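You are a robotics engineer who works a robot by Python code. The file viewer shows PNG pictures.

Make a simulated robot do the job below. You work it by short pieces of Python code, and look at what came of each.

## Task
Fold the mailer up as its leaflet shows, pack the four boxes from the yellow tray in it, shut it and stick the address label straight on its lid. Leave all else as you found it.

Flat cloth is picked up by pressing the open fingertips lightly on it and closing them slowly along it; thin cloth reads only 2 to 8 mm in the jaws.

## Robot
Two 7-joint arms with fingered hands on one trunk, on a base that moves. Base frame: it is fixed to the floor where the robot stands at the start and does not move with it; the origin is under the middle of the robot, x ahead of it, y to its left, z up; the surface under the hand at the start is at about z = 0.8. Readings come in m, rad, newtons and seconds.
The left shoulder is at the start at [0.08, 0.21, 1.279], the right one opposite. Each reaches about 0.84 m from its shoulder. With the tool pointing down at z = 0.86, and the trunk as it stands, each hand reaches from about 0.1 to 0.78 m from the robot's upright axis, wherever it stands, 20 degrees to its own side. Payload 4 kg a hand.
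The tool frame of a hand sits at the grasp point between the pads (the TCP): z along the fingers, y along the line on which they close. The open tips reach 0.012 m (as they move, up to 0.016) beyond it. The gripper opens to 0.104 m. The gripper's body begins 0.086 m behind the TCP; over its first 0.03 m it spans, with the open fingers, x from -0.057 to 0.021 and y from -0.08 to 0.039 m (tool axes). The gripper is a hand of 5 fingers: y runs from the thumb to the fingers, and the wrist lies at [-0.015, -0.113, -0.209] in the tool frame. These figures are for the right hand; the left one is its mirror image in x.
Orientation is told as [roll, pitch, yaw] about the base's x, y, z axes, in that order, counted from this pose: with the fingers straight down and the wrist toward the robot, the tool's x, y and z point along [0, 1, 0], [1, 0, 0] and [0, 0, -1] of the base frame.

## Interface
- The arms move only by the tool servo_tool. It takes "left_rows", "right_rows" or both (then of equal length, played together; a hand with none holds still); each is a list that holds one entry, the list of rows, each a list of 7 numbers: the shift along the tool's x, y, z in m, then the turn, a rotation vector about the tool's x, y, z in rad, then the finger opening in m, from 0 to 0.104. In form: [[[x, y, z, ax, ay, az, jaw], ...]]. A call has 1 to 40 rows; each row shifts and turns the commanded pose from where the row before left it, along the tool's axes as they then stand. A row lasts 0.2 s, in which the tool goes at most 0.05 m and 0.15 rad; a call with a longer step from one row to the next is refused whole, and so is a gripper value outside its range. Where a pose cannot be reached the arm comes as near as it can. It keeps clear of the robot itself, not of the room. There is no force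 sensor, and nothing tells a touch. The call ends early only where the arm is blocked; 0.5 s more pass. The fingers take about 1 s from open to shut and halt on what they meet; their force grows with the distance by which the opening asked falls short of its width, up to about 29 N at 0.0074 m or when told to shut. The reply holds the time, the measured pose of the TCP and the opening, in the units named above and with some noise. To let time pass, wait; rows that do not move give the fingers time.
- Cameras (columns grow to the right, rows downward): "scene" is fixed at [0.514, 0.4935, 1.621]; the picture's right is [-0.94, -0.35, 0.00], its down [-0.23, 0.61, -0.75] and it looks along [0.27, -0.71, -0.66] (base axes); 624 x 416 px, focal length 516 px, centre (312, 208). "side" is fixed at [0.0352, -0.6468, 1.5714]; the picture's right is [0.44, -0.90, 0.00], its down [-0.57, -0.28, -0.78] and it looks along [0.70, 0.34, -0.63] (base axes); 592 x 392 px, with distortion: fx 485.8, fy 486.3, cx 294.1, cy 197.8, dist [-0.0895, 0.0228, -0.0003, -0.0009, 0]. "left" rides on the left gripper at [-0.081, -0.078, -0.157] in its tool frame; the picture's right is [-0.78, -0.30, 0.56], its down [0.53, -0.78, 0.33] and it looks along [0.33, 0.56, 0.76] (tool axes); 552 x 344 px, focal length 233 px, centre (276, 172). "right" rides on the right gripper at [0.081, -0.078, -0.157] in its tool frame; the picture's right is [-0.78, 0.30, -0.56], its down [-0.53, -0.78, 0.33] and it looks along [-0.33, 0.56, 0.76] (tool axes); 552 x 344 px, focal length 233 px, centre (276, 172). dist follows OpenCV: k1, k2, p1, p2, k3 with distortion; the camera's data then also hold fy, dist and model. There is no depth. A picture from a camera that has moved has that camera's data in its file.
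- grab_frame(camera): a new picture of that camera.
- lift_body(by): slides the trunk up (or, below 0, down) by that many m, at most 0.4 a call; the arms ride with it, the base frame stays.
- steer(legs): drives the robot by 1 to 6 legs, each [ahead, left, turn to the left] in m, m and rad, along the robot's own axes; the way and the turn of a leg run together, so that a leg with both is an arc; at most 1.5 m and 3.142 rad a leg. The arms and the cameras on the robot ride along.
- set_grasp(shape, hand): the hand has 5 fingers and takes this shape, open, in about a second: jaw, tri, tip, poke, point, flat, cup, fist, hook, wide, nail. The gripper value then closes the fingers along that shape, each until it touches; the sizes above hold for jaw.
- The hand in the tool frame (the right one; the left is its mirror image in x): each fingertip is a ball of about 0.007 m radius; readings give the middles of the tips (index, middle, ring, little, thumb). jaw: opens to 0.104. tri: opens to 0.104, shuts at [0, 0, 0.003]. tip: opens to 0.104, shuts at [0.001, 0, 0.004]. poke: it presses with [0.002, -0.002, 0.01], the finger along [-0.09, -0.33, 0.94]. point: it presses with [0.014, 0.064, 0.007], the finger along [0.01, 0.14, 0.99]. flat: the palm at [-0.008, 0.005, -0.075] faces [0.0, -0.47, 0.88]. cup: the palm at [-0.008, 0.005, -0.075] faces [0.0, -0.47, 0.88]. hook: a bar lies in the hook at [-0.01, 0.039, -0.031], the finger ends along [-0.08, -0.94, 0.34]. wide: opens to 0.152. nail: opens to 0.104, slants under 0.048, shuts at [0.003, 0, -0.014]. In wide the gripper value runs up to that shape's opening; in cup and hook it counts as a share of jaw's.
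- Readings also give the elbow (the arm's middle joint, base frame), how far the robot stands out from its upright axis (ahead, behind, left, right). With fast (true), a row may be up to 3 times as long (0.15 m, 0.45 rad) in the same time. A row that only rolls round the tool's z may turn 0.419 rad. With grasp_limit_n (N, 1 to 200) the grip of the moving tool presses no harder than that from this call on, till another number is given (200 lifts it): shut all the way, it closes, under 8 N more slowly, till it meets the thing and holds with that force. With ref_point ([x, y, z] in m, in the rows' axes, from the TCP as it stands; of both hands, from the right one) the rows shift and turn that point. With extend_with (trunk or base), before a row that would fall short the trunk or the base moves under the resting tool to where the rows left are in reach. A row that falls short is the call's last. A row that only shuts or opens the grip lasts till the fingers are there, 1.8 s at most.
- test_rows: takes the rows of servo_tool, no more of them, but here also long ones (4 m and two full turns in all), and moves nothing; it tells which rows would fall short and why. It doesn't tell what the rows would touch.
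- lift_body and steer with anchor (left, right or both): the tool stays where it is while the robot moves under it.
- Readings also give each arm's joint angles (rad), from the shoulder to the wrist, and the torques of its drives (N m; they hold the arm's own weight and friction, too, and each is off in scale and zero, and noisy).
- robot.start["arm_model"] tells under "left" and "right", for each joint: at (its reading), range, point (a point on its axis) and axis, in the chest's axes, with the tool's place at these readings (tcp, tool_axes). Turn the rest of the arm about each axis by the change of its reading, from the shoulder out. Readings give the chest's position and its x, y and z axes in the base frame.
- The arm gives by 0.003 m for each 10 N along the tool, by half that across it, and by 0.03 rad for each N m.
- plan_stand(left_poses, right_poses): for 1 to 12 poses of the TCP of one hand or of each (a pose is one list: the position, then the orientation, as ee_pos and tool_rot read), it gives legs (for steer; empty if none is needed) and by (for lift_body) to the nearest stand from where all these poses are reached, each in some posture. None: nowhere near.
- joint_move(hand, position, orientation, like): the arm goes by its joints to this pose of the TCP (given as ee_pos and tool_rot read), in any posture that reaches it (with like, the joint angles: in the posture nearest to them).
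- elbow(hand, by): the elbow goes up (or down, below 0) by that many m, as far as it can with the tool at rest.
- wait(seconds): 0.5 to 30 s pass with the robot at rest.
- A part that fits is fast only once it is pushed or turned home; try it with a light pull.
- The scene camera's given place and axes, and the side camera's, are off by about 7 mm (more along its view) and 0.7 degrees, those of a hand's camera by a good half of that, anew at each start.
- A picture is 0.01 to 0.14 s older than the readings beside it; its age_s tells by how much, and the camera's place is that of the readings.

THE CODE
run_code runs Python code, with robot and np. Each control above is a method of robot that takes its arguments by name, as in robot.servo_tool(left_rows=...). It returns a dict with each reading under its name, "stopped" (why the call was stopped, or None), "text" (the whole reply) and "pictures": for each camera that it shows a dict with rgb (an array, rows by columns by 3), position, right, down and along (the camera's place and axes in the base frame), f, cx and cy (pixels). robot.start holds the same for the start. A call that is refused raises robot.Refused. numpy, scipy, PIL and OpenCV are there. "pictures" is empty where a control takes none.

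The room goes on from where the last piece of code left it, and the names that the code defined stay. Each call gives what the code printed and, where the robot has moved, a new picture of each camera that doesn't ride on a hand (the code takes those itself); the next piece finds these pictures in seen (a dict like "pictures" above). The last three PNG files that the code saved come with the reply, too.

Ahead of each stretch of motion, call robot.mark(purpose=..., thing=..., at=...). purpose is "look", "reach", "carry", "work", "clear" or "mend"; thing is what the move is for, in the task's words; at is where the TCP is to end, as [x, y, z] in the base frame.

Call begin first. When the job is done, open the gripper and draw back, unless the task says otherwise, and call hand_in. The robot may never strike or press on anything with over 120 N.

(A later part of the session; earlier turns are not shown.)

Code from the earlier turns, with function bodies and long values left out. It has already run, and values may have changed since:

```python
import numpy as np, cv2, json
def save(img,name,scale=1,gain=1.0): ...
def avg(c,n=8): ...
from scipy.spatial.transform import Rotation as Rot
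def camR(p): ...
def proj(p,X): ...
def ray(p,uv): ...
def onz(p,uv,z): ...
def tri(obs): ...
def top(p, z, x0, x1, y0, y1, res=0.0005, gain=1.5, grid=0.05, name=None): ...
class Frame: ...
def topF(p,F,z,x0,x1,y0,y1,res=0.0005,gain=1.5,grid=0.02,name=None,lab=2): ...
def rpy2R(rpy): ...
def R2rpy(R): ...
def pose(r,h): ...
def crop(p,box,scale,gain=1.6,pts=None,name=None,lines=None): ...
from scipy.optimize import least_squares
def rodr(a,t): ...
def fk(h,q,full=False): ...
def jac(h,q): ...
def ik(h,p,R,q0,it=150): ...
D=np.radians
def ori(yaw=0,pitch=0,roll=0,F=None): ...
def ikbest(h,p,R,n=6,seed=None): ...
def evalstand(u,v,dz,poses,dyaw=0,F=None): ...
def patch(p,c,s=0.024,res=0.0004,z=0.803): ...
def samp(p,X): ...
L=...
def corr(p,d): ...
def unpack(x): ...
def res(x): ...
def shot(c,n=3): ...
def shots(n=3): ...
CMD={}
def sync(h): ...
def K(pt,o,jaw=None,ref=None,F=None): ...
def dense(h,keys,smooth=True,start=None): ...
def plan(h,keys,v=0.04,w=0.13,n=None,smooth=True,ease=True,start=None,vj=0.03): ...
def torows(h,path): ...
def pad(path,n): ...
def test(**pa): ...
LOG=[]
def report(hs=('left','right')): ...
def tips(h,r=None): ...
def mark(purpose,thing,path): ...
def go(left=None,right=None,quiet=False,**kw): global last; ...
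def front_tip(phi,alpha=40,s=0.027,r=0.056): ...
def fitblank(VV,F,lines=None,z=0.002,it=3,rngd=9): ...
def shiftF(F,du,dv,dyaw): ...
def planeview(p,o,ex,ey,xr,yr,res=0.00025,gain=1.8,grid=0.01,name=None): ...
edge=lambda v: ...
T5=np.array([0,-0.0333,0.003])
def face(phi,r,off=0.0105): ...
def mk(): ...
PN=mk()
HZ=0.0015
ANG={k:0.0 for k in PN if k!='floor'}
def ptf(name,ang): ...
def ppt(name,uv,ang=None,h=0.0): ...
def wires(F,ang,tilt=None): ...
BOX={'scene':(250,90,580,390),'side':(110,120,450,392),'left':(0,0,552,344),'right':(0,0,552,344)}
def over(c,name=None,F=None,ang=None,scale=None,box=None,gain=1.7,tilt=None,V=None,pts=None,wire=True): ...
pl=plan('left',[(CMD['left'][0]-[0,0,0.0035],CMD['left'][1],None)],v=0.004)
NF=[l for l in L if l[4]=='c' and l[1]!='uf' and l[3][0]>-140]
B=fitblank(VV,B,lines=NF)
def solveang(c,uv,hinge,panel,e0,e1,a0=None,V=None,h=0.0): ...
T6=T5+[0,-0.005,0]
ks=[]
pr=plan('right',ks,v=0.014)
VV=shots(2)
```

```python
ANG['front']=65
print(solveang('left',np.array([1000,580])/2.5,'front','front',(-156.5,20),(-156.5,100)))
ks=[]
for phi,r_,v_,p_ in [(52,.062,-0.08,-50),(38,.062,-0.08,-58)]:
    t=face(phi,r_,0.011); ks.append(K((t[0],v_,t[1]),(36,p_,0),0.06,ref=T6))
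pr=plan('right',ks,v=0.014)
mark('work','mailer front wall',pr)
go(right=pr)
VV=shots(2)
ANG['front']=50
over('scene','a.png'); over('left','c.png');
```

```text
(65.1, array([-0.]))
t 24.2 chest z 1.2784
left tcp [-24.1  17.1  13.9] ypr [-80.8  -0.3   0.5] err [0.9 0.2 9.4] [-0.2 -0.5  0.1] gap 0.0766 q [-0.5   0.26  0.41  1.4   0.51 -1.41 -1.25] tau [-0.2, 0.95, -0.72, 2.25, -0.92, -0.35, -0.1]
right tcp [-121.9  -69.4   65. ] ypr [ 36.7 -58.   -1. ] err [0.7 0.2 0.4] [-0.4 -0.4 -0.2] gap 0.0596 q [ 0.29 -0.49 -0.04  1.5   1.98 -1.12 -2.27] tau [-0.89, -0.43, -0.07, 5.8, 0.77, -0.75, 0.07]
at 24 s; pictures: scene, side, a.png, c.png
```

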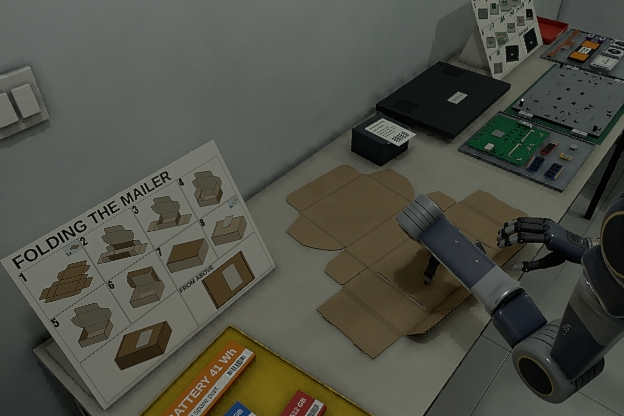

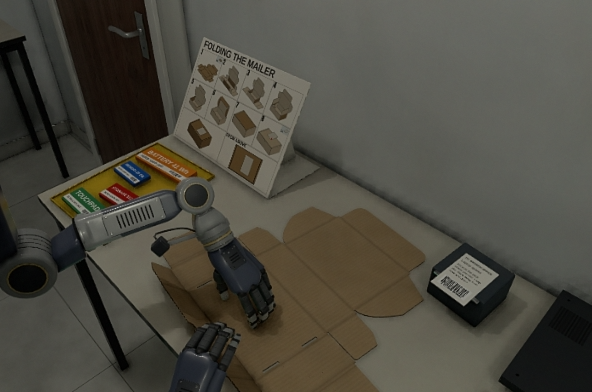

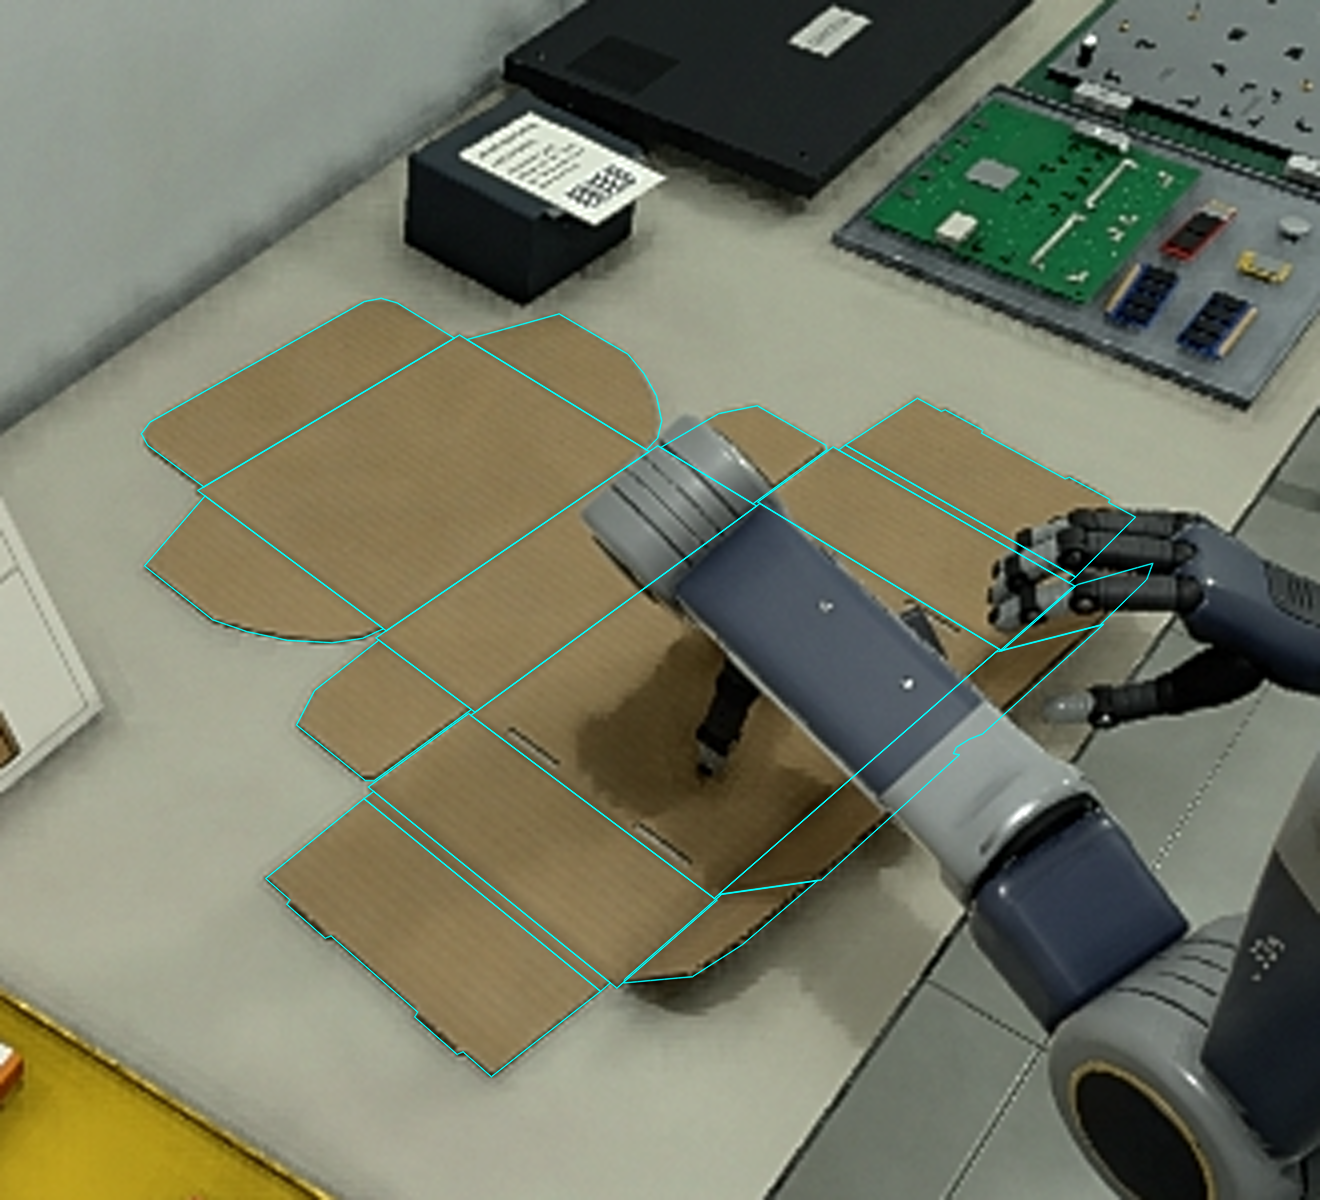

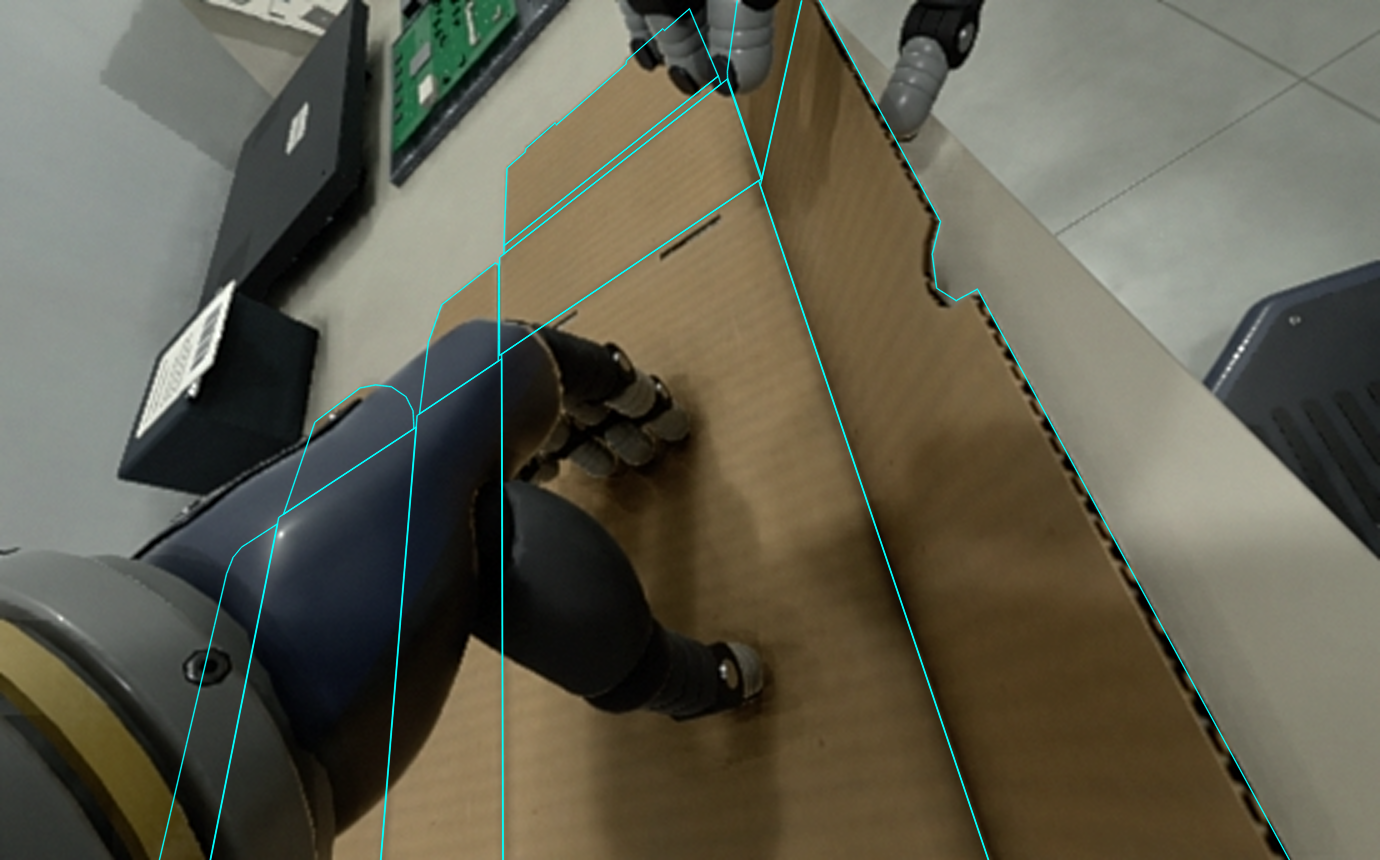

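```python
print(solveang('left',np.array([1125,580])/2.5,'front','front',(-156.5,20),(-156.5,100)))
pl=plan('left',[K((-0.02,0.02,0.021),(-80,0,0),0.075),K((0.03,0.05,0.022),(-85,0,0),0.07),K((0.035,0.052,0.004),(-85,0,0),0.07)],v=0.02)
mark('reach','mailer floor',pl)
go(left=pl)
def farc(lst): return [K((face(phi,r_,0.011)[0],v_,face(phi,r_,0.011)[1]),(y_,p_,0),0.06,ref=T6) for phi,r_,v_,y_,p_ in lst]
pr=plan('right',farc([(52,.063,-0.075,33,-54),(70,.064,-0.07,28,-48),(90,.065,-0.068,22,-42),(110,.065,-0.068,17,-36),(130,.065,-0.07,13,-30),(147,.065,-0.072,10,-25)]),v=0.018)
mark('work','mailer front wall',pr)
go(right=pr)
VV=shots(2); B=fitblank(VV,B,lines=NF)
ANG['front']=143
over('side','a.png'); over('left','b.png'); over('right','c.png');
```

```text
(51.4, array([-0.]))
t 25.9 chest z 1.2785
left tcp [34.1 52.2 14.8] ypr [-85.4  -0.2  -0.1] err [-0.9  0.2 10.8] [-0.2  0.1 -0.4] gap 0.0697 q [-0.3   0.47  0.42  1.14  0.46 -1.51 -1.48] tau [1.07, 2.0, -0.32, 2.63, -1.65, 1.16, -0.43]
right tcp [-124.1  -69.4   64.2] ypr [ 36.8 -57.8  -0.9] err [-1.6  0.2 -0.4] [-0.5 -0.1  0.1] gap 0.0596 q [ 0.29 -0.49 -0.04  1.5   1.98 -1.12 -2.27] tau [-0.51, -0.61, -0.38, 5.63, 0.85, -0.75, 0.05]
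t 28.6 chest z 1.279
left tcp [35.7 52.6 15.2] ypr [-85.   -0.3   0.8] err [ 0.7  0.6 11.2] [-0.3 -0.8  0. ] gap 0.0688 q [-0.31  0.46  0.42  1.14  0.46 -1.49 -1.49] tau [0.02, 0.69, -0.75, 1.17, -1.39, -0.67, -0.07]
right tcp [ -2.1 -63.7  66.8] ypr [  9.6 -24.8   0.1] err [-2.2  2.5  2.3] [ 0.   0.2 -0.4] gap 0.0605 q [ 0.94 -0.41 -1.01  1.74  0.08 -0.48 -0.48] tau [1.15, 0.35, -0.4, 4.84, -0.36, 1.39, -0.17]
n 75 med 0.29 pose in B0 [21.5  3.2  0. ] 7.19
at 29 s; pictures: scene, side, a.png, b.png, c.png
```

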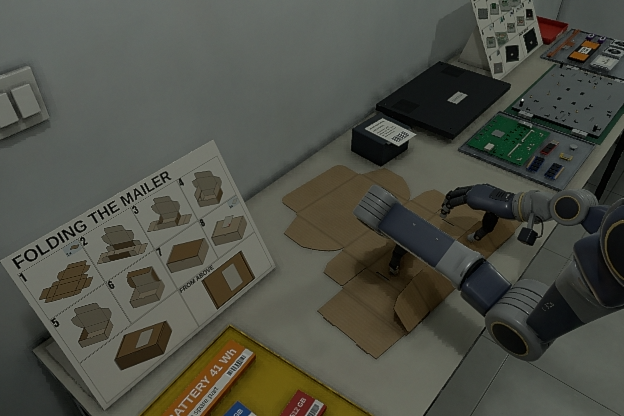

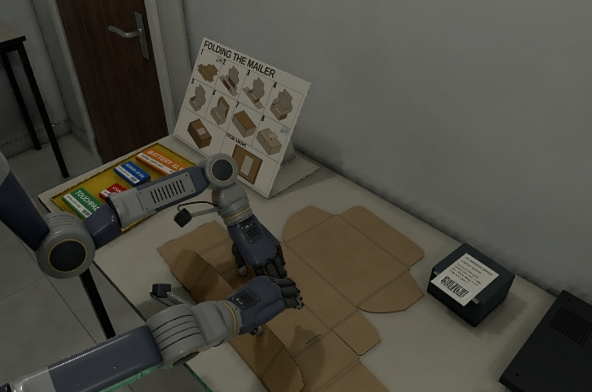

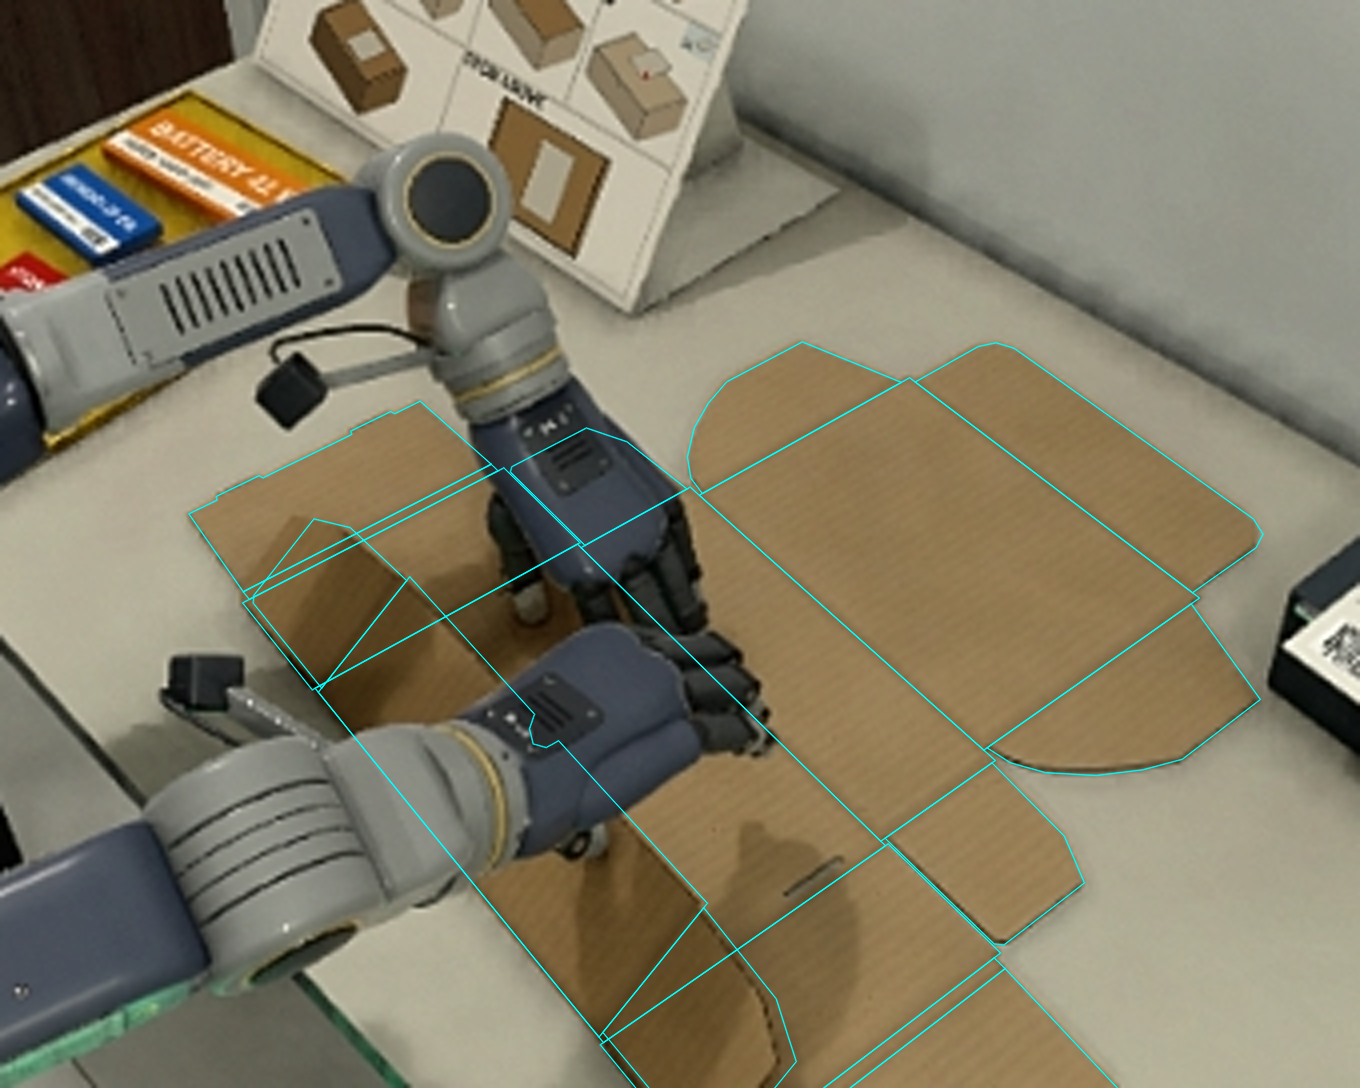

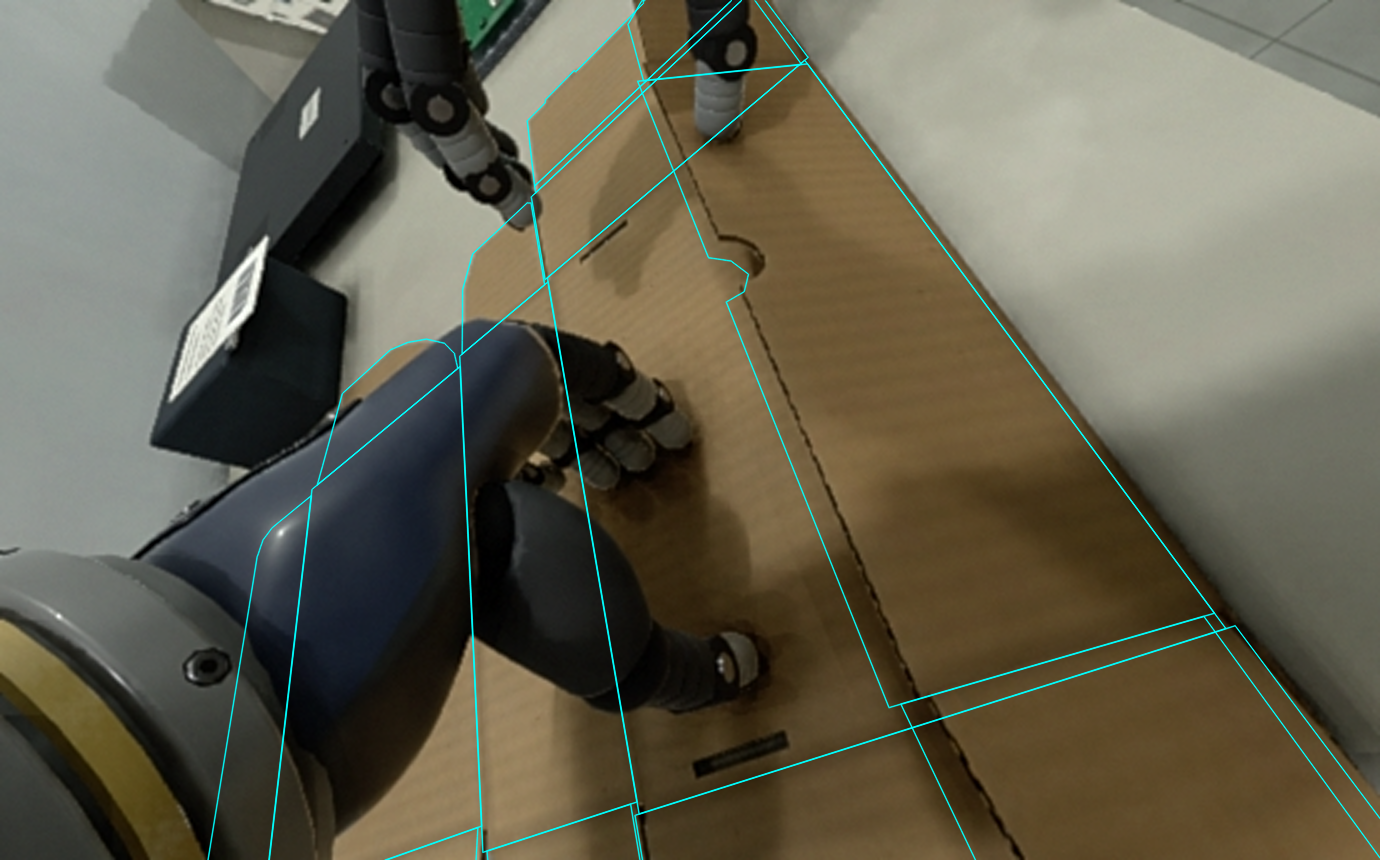

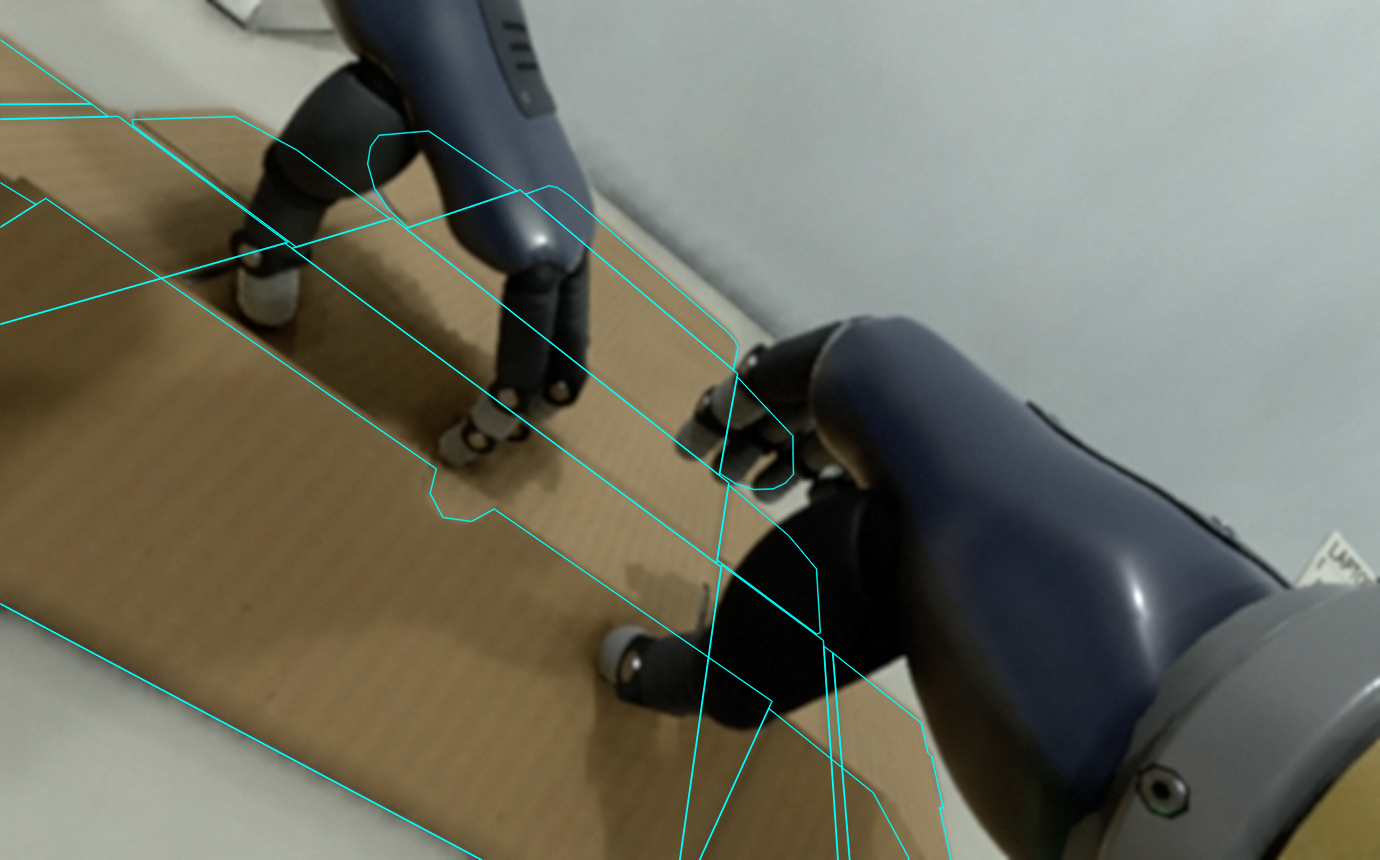

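```python
print(solveang('left',np.array([850,540])/2.5,'front','front',(-156.5,20),(-156.5,100)))
t=B.l(tips('right')[4]); print(t, np.hypot(t[0]+0.0813,t[2]-0.001))
pr=plan('right',farc([(147,.064,-0.072,8,-25)]),v=0.012)
go(right=pr)
VV=shots(2); ANG['front']=142; over('left','a.png'); Va=VV
pr=plan('right',farc([(125,.066,-0.072,12,-29),(100,.066,-0.075,18,-35),(80,.066,-0.08,24,-40),(62,.066,-0.085,30,-45)]),v=0.022)
mark('clear','mailer front wall',pr)
go(right=pr)
VV=shots(2); B=fitblank(VV,B,lines=NF)
ANG['front']=85
over('scene','b.png'); over('left','c.png');
```

```text
(133.3, array([-0.]))
[-0.04272466 -0.06421678  0.04790378] 0.06072907993355994
t 29.3 chest z 1.2789
left tcp [32.3 52.8 15.3] ypr [-86.8  -0.3   0.9] err [ 1.2  0.2 11.3] [-0.3 -0.9  0. ] gap 0.0707 q [-0.31  0.46  0.42  1.15  0.46 -1.49 -1.49] tau [0.42, 0.75, -0.63, 1.11, -1.57, -0.96, -0.1]
right tcp [ -3.2 -64.7  67.7] ypr [  7.6 -24.8   0.1] err [-2.7  2.7  3.7] [ 0.   0.2 -0.3] gap 0.0597 q [ 0.97 -0.38 -1.04  1.72  0.08 -0.49 -0.46] tau [1.18, -0.39, 0.14, 5.25, -0.43, 1.52, -0.24]
t 31.4 chest z 1.2779
left tcp [31.9 53.3 15.1] ypr [-87.   -0.2   0.6] err [ 0.8  0.7 11.1] [-0.2 -0.6 -0.1] gap 0.068 q [-0.3   0.46  0.42  1.14  0.46 -1.5  -1.48] tau [-0.05, 1.01, -0.84, 1.51, -1.17, -0.14, -0.22]
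right tcp [-102.1  -72.3   85.3] ypr [ 29.9 -45.   -0.3] err [-1.7  0.2  2. ] [-0.2 -0.1 -0.3] gap 0.0598 q [-0.04 -0.51  0.03  1.76  1.77 -0.66 -1.91] tau [-0.94, 0.16, 0.11, 6.63, 0.61, -0.31, 0.08]
n 71 med 0.25 pose in B0 [23.9  2.6  0. ] 8.27
at 31 s; pictures: scene, side, a.png, b.png, c.png
```

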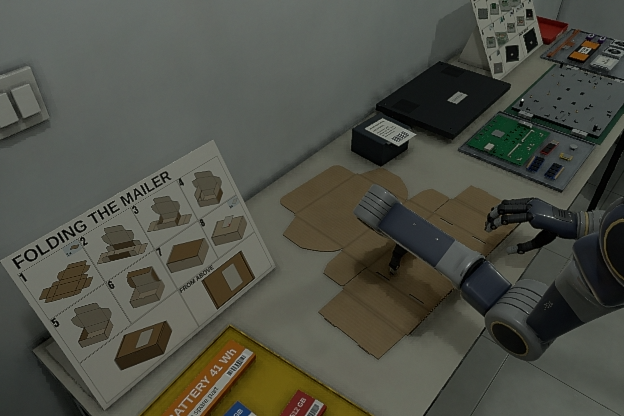

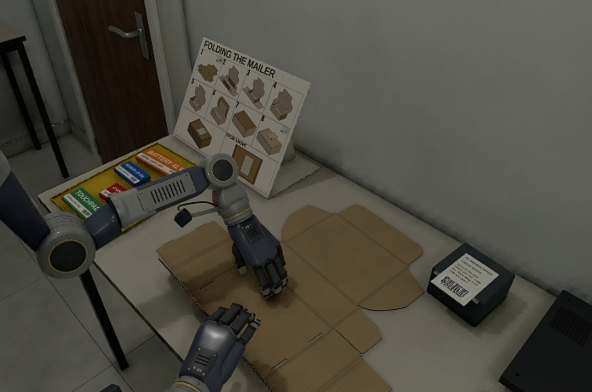

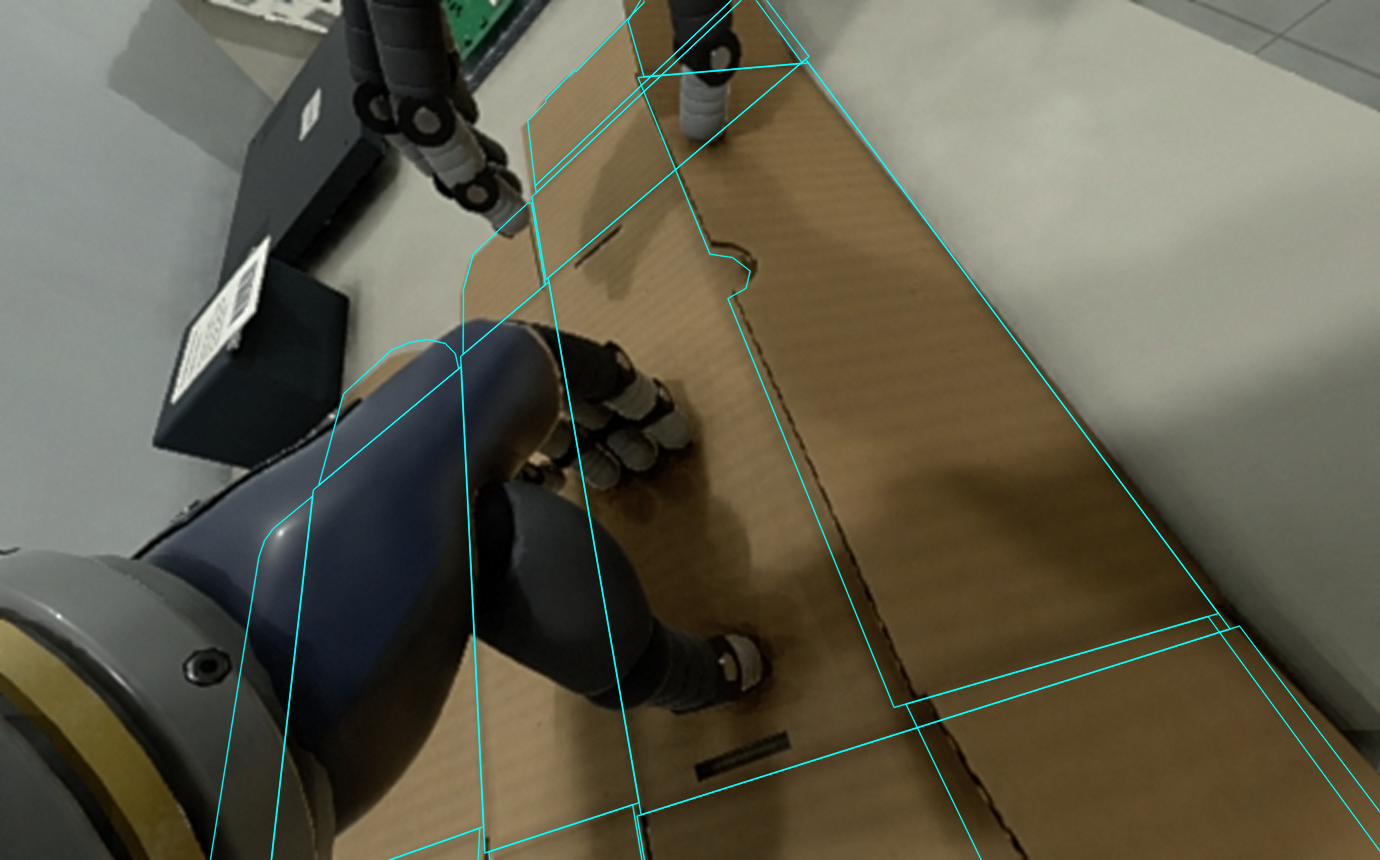

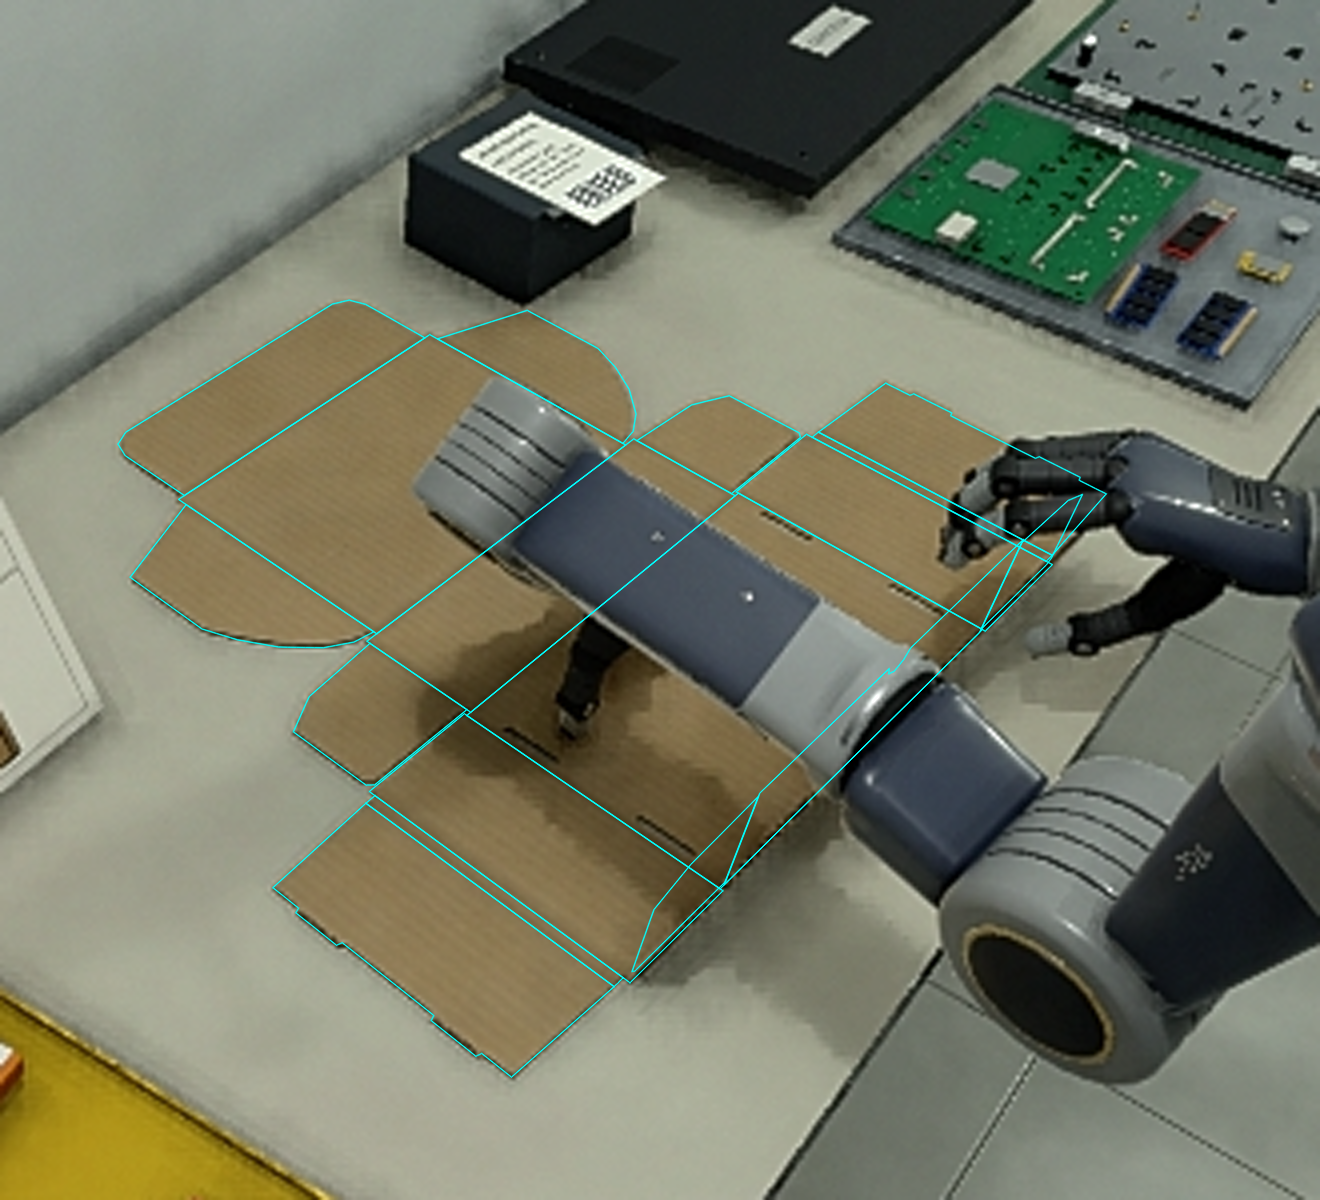

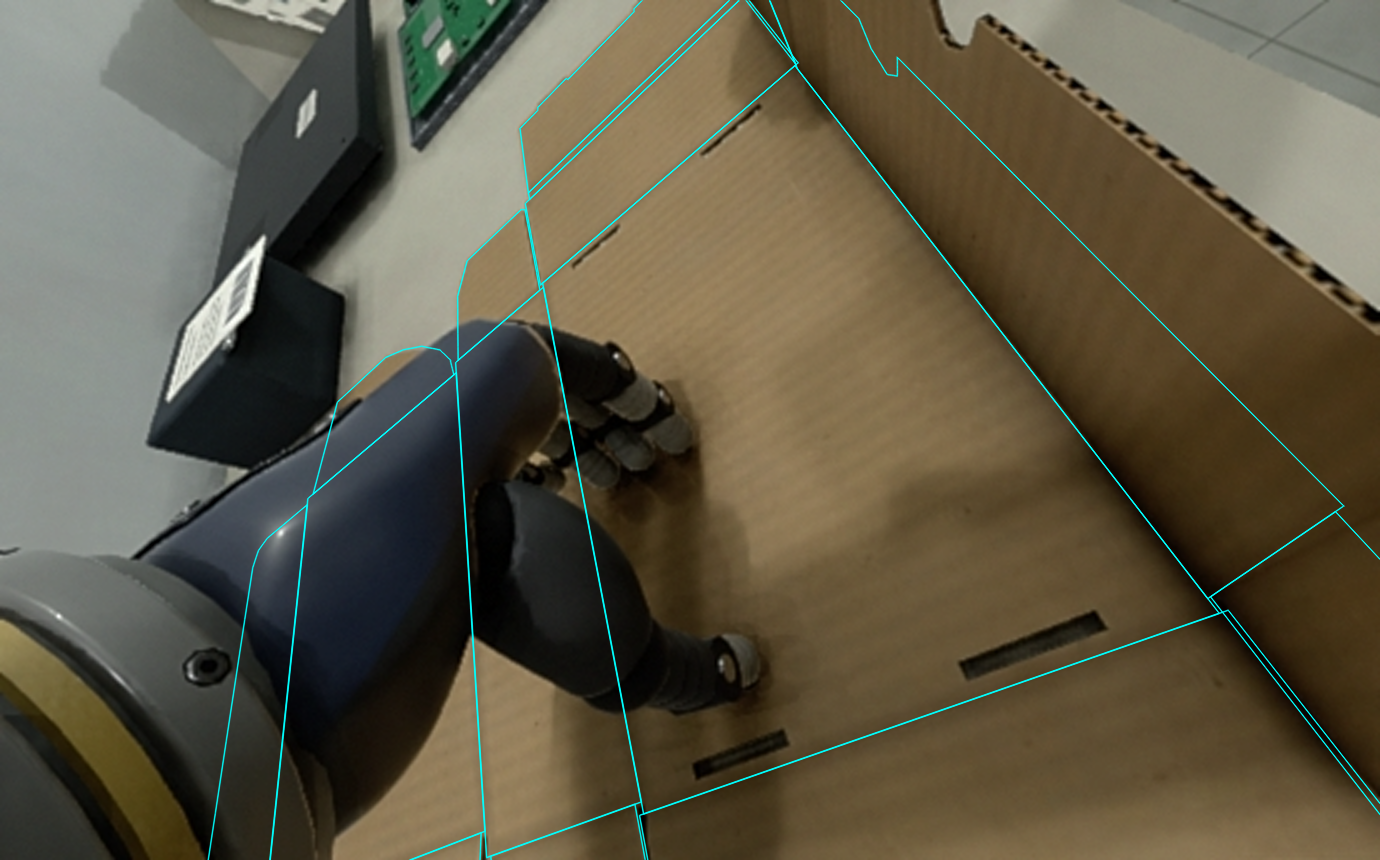

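```python
print('rest',solveang('left',np.array([1200,183])/2.5,'front','front',(-156.5,20),(-156.5,100)))
print('max',solveang('left',np.array([842,540])/2.5,'front','front',(-156.5,20),(-156.5,100),a0=135,V=Va))
ANG['front']=72
over('left','c.png'); over('right','b.png'); over('side','a.png');
```

```text
rest (71.2, array([-0.]))
max (135.2, array([0.]))
at 31 s; pictures: c.png, b.png, a.png
```

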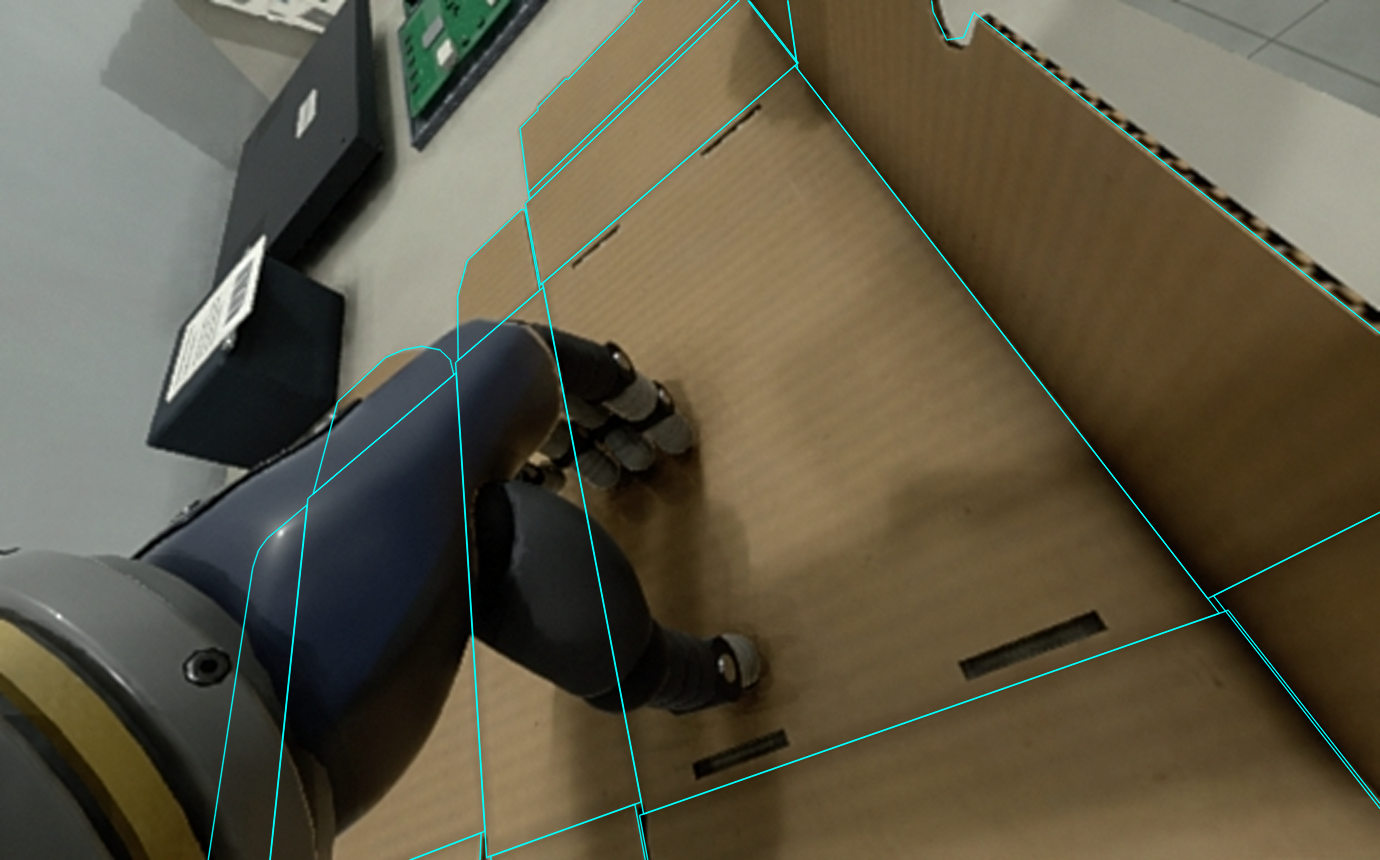

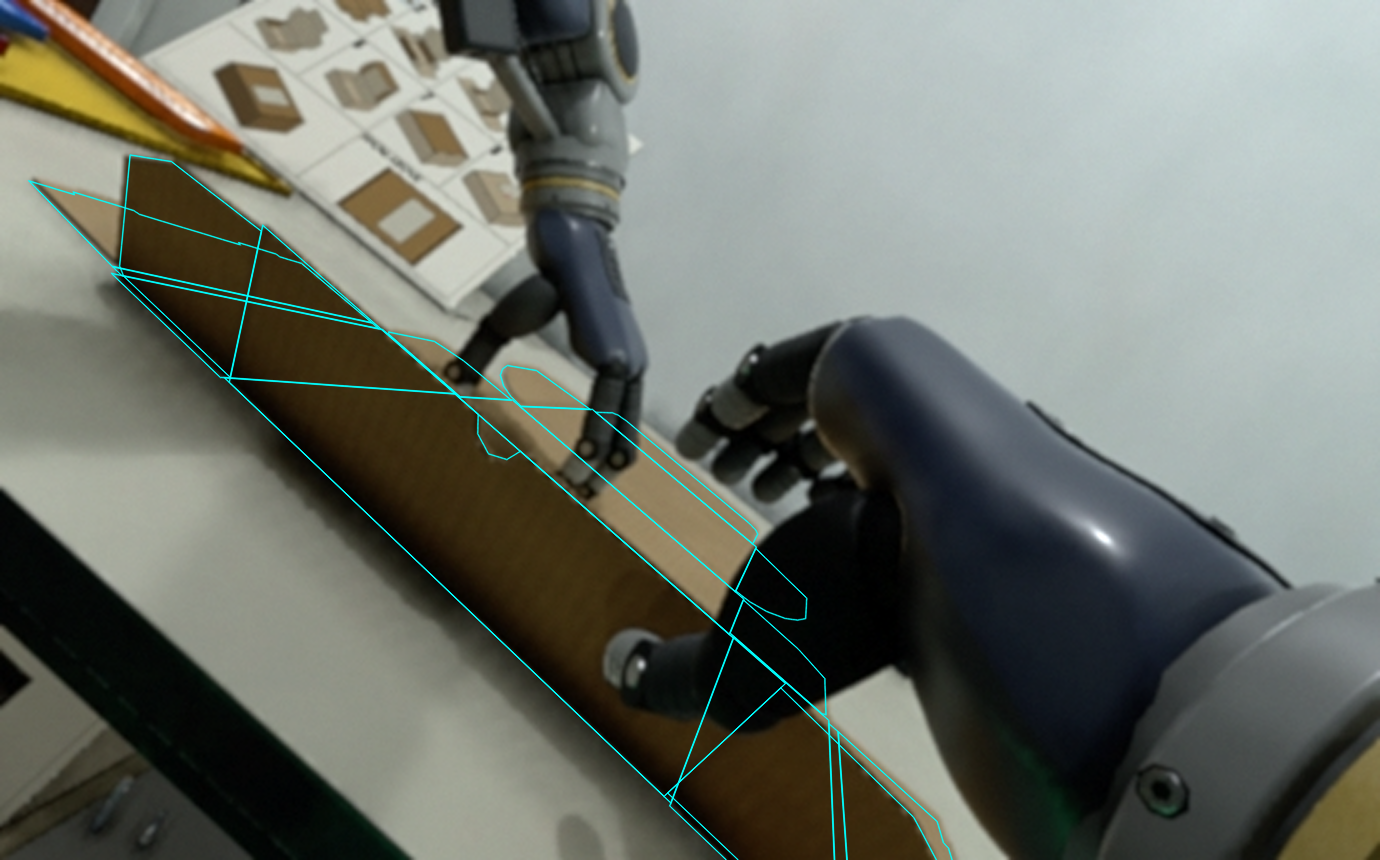

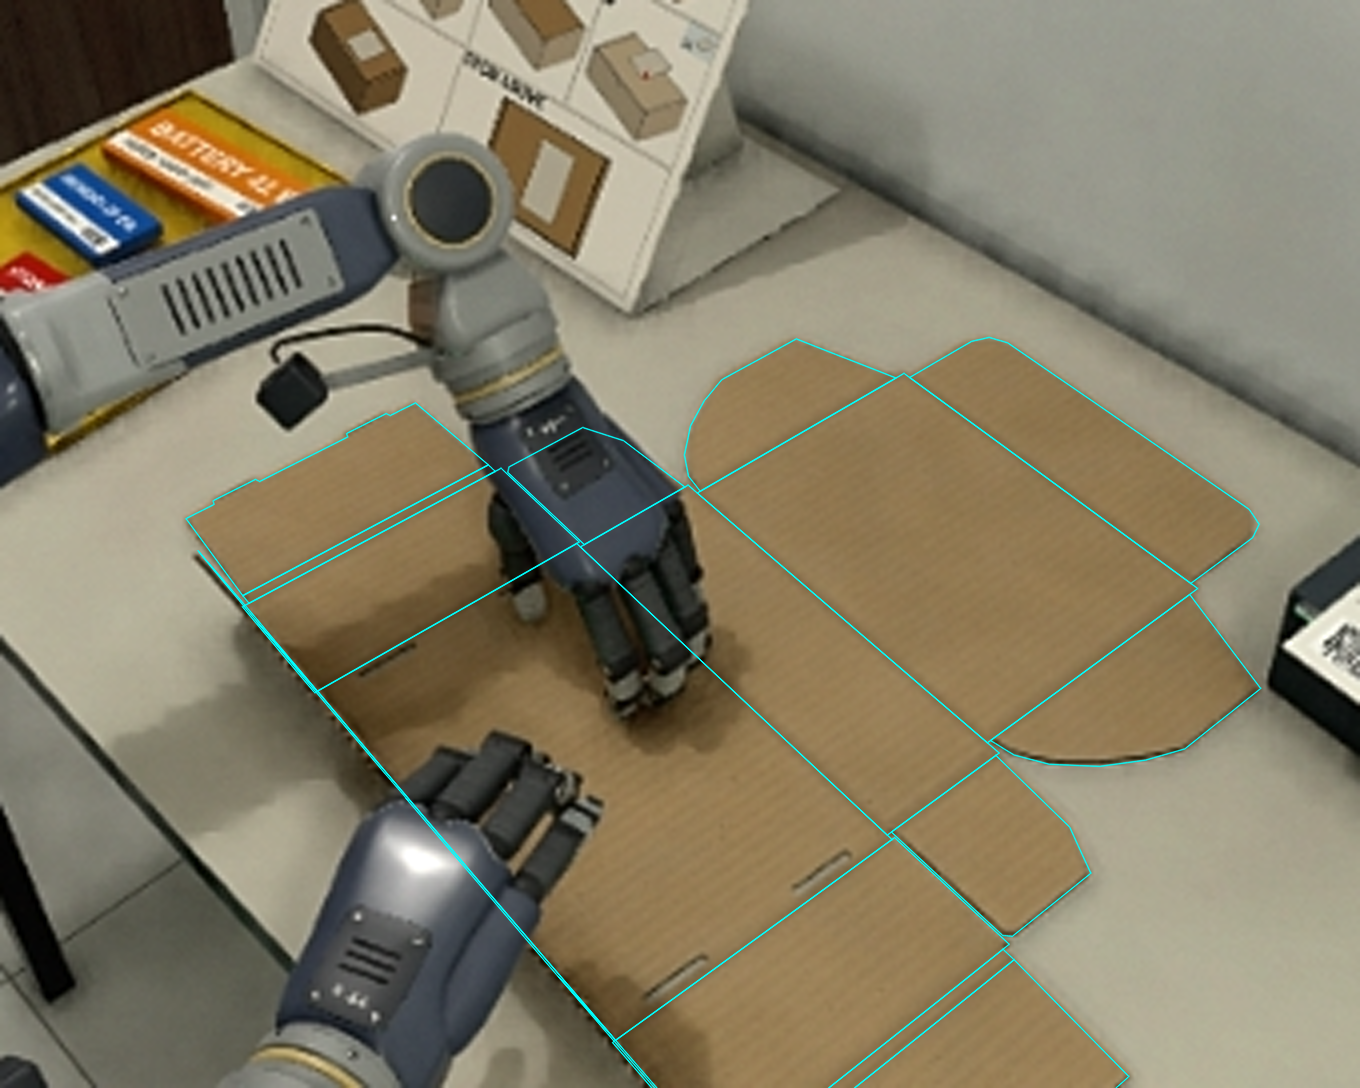

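```python
rr_=LOG[-2]; print(rr_['right_fingertips'], LOG[-1]['right_fingertips'])
an=dict(ANG); an['front']=135.2
tp=tips('right',rr_); print((B.l(tp)*1000).round(1))
over('left','a.png',V=Va,ang=an,box=(120,0,360,150),scale=6,pts=tp)
over('side','b.png',V=Va,ang=an,box=(170,240,350,392),scale=7,pts=tp)
over('right','c.png',V=Va,ang=an,box=(120,150,380,330),scale=5,pts=tp);
```

```text
[[0.0058, 0.0362, 0.0046], [-0.0108, 0.0365, 0.0037], [-0.0264, 0.0364, -0.0003], [-0.0427, 0.0401, -0.0117], [0.001, -0.0376, 0.0029]] [[0.0058, 0.0362, 0.0046], [-0.0108, 0.0365, 0.0037], [-0.0264, 0.0364, -0.0003], [-0.0427, 0.0401, -0.0117], [0.001, -0.0376, 0.0029]]
[[  27.2  -54.    78.7]
 [  29.   -70.5   79.6]
 [  29.   -86.2   83.2]
 [  29.5 -102.5   95.1]
 [ -39.5  -66.5   49.3]]
at 31 s; pictures: a.png, b.png, c.png
```

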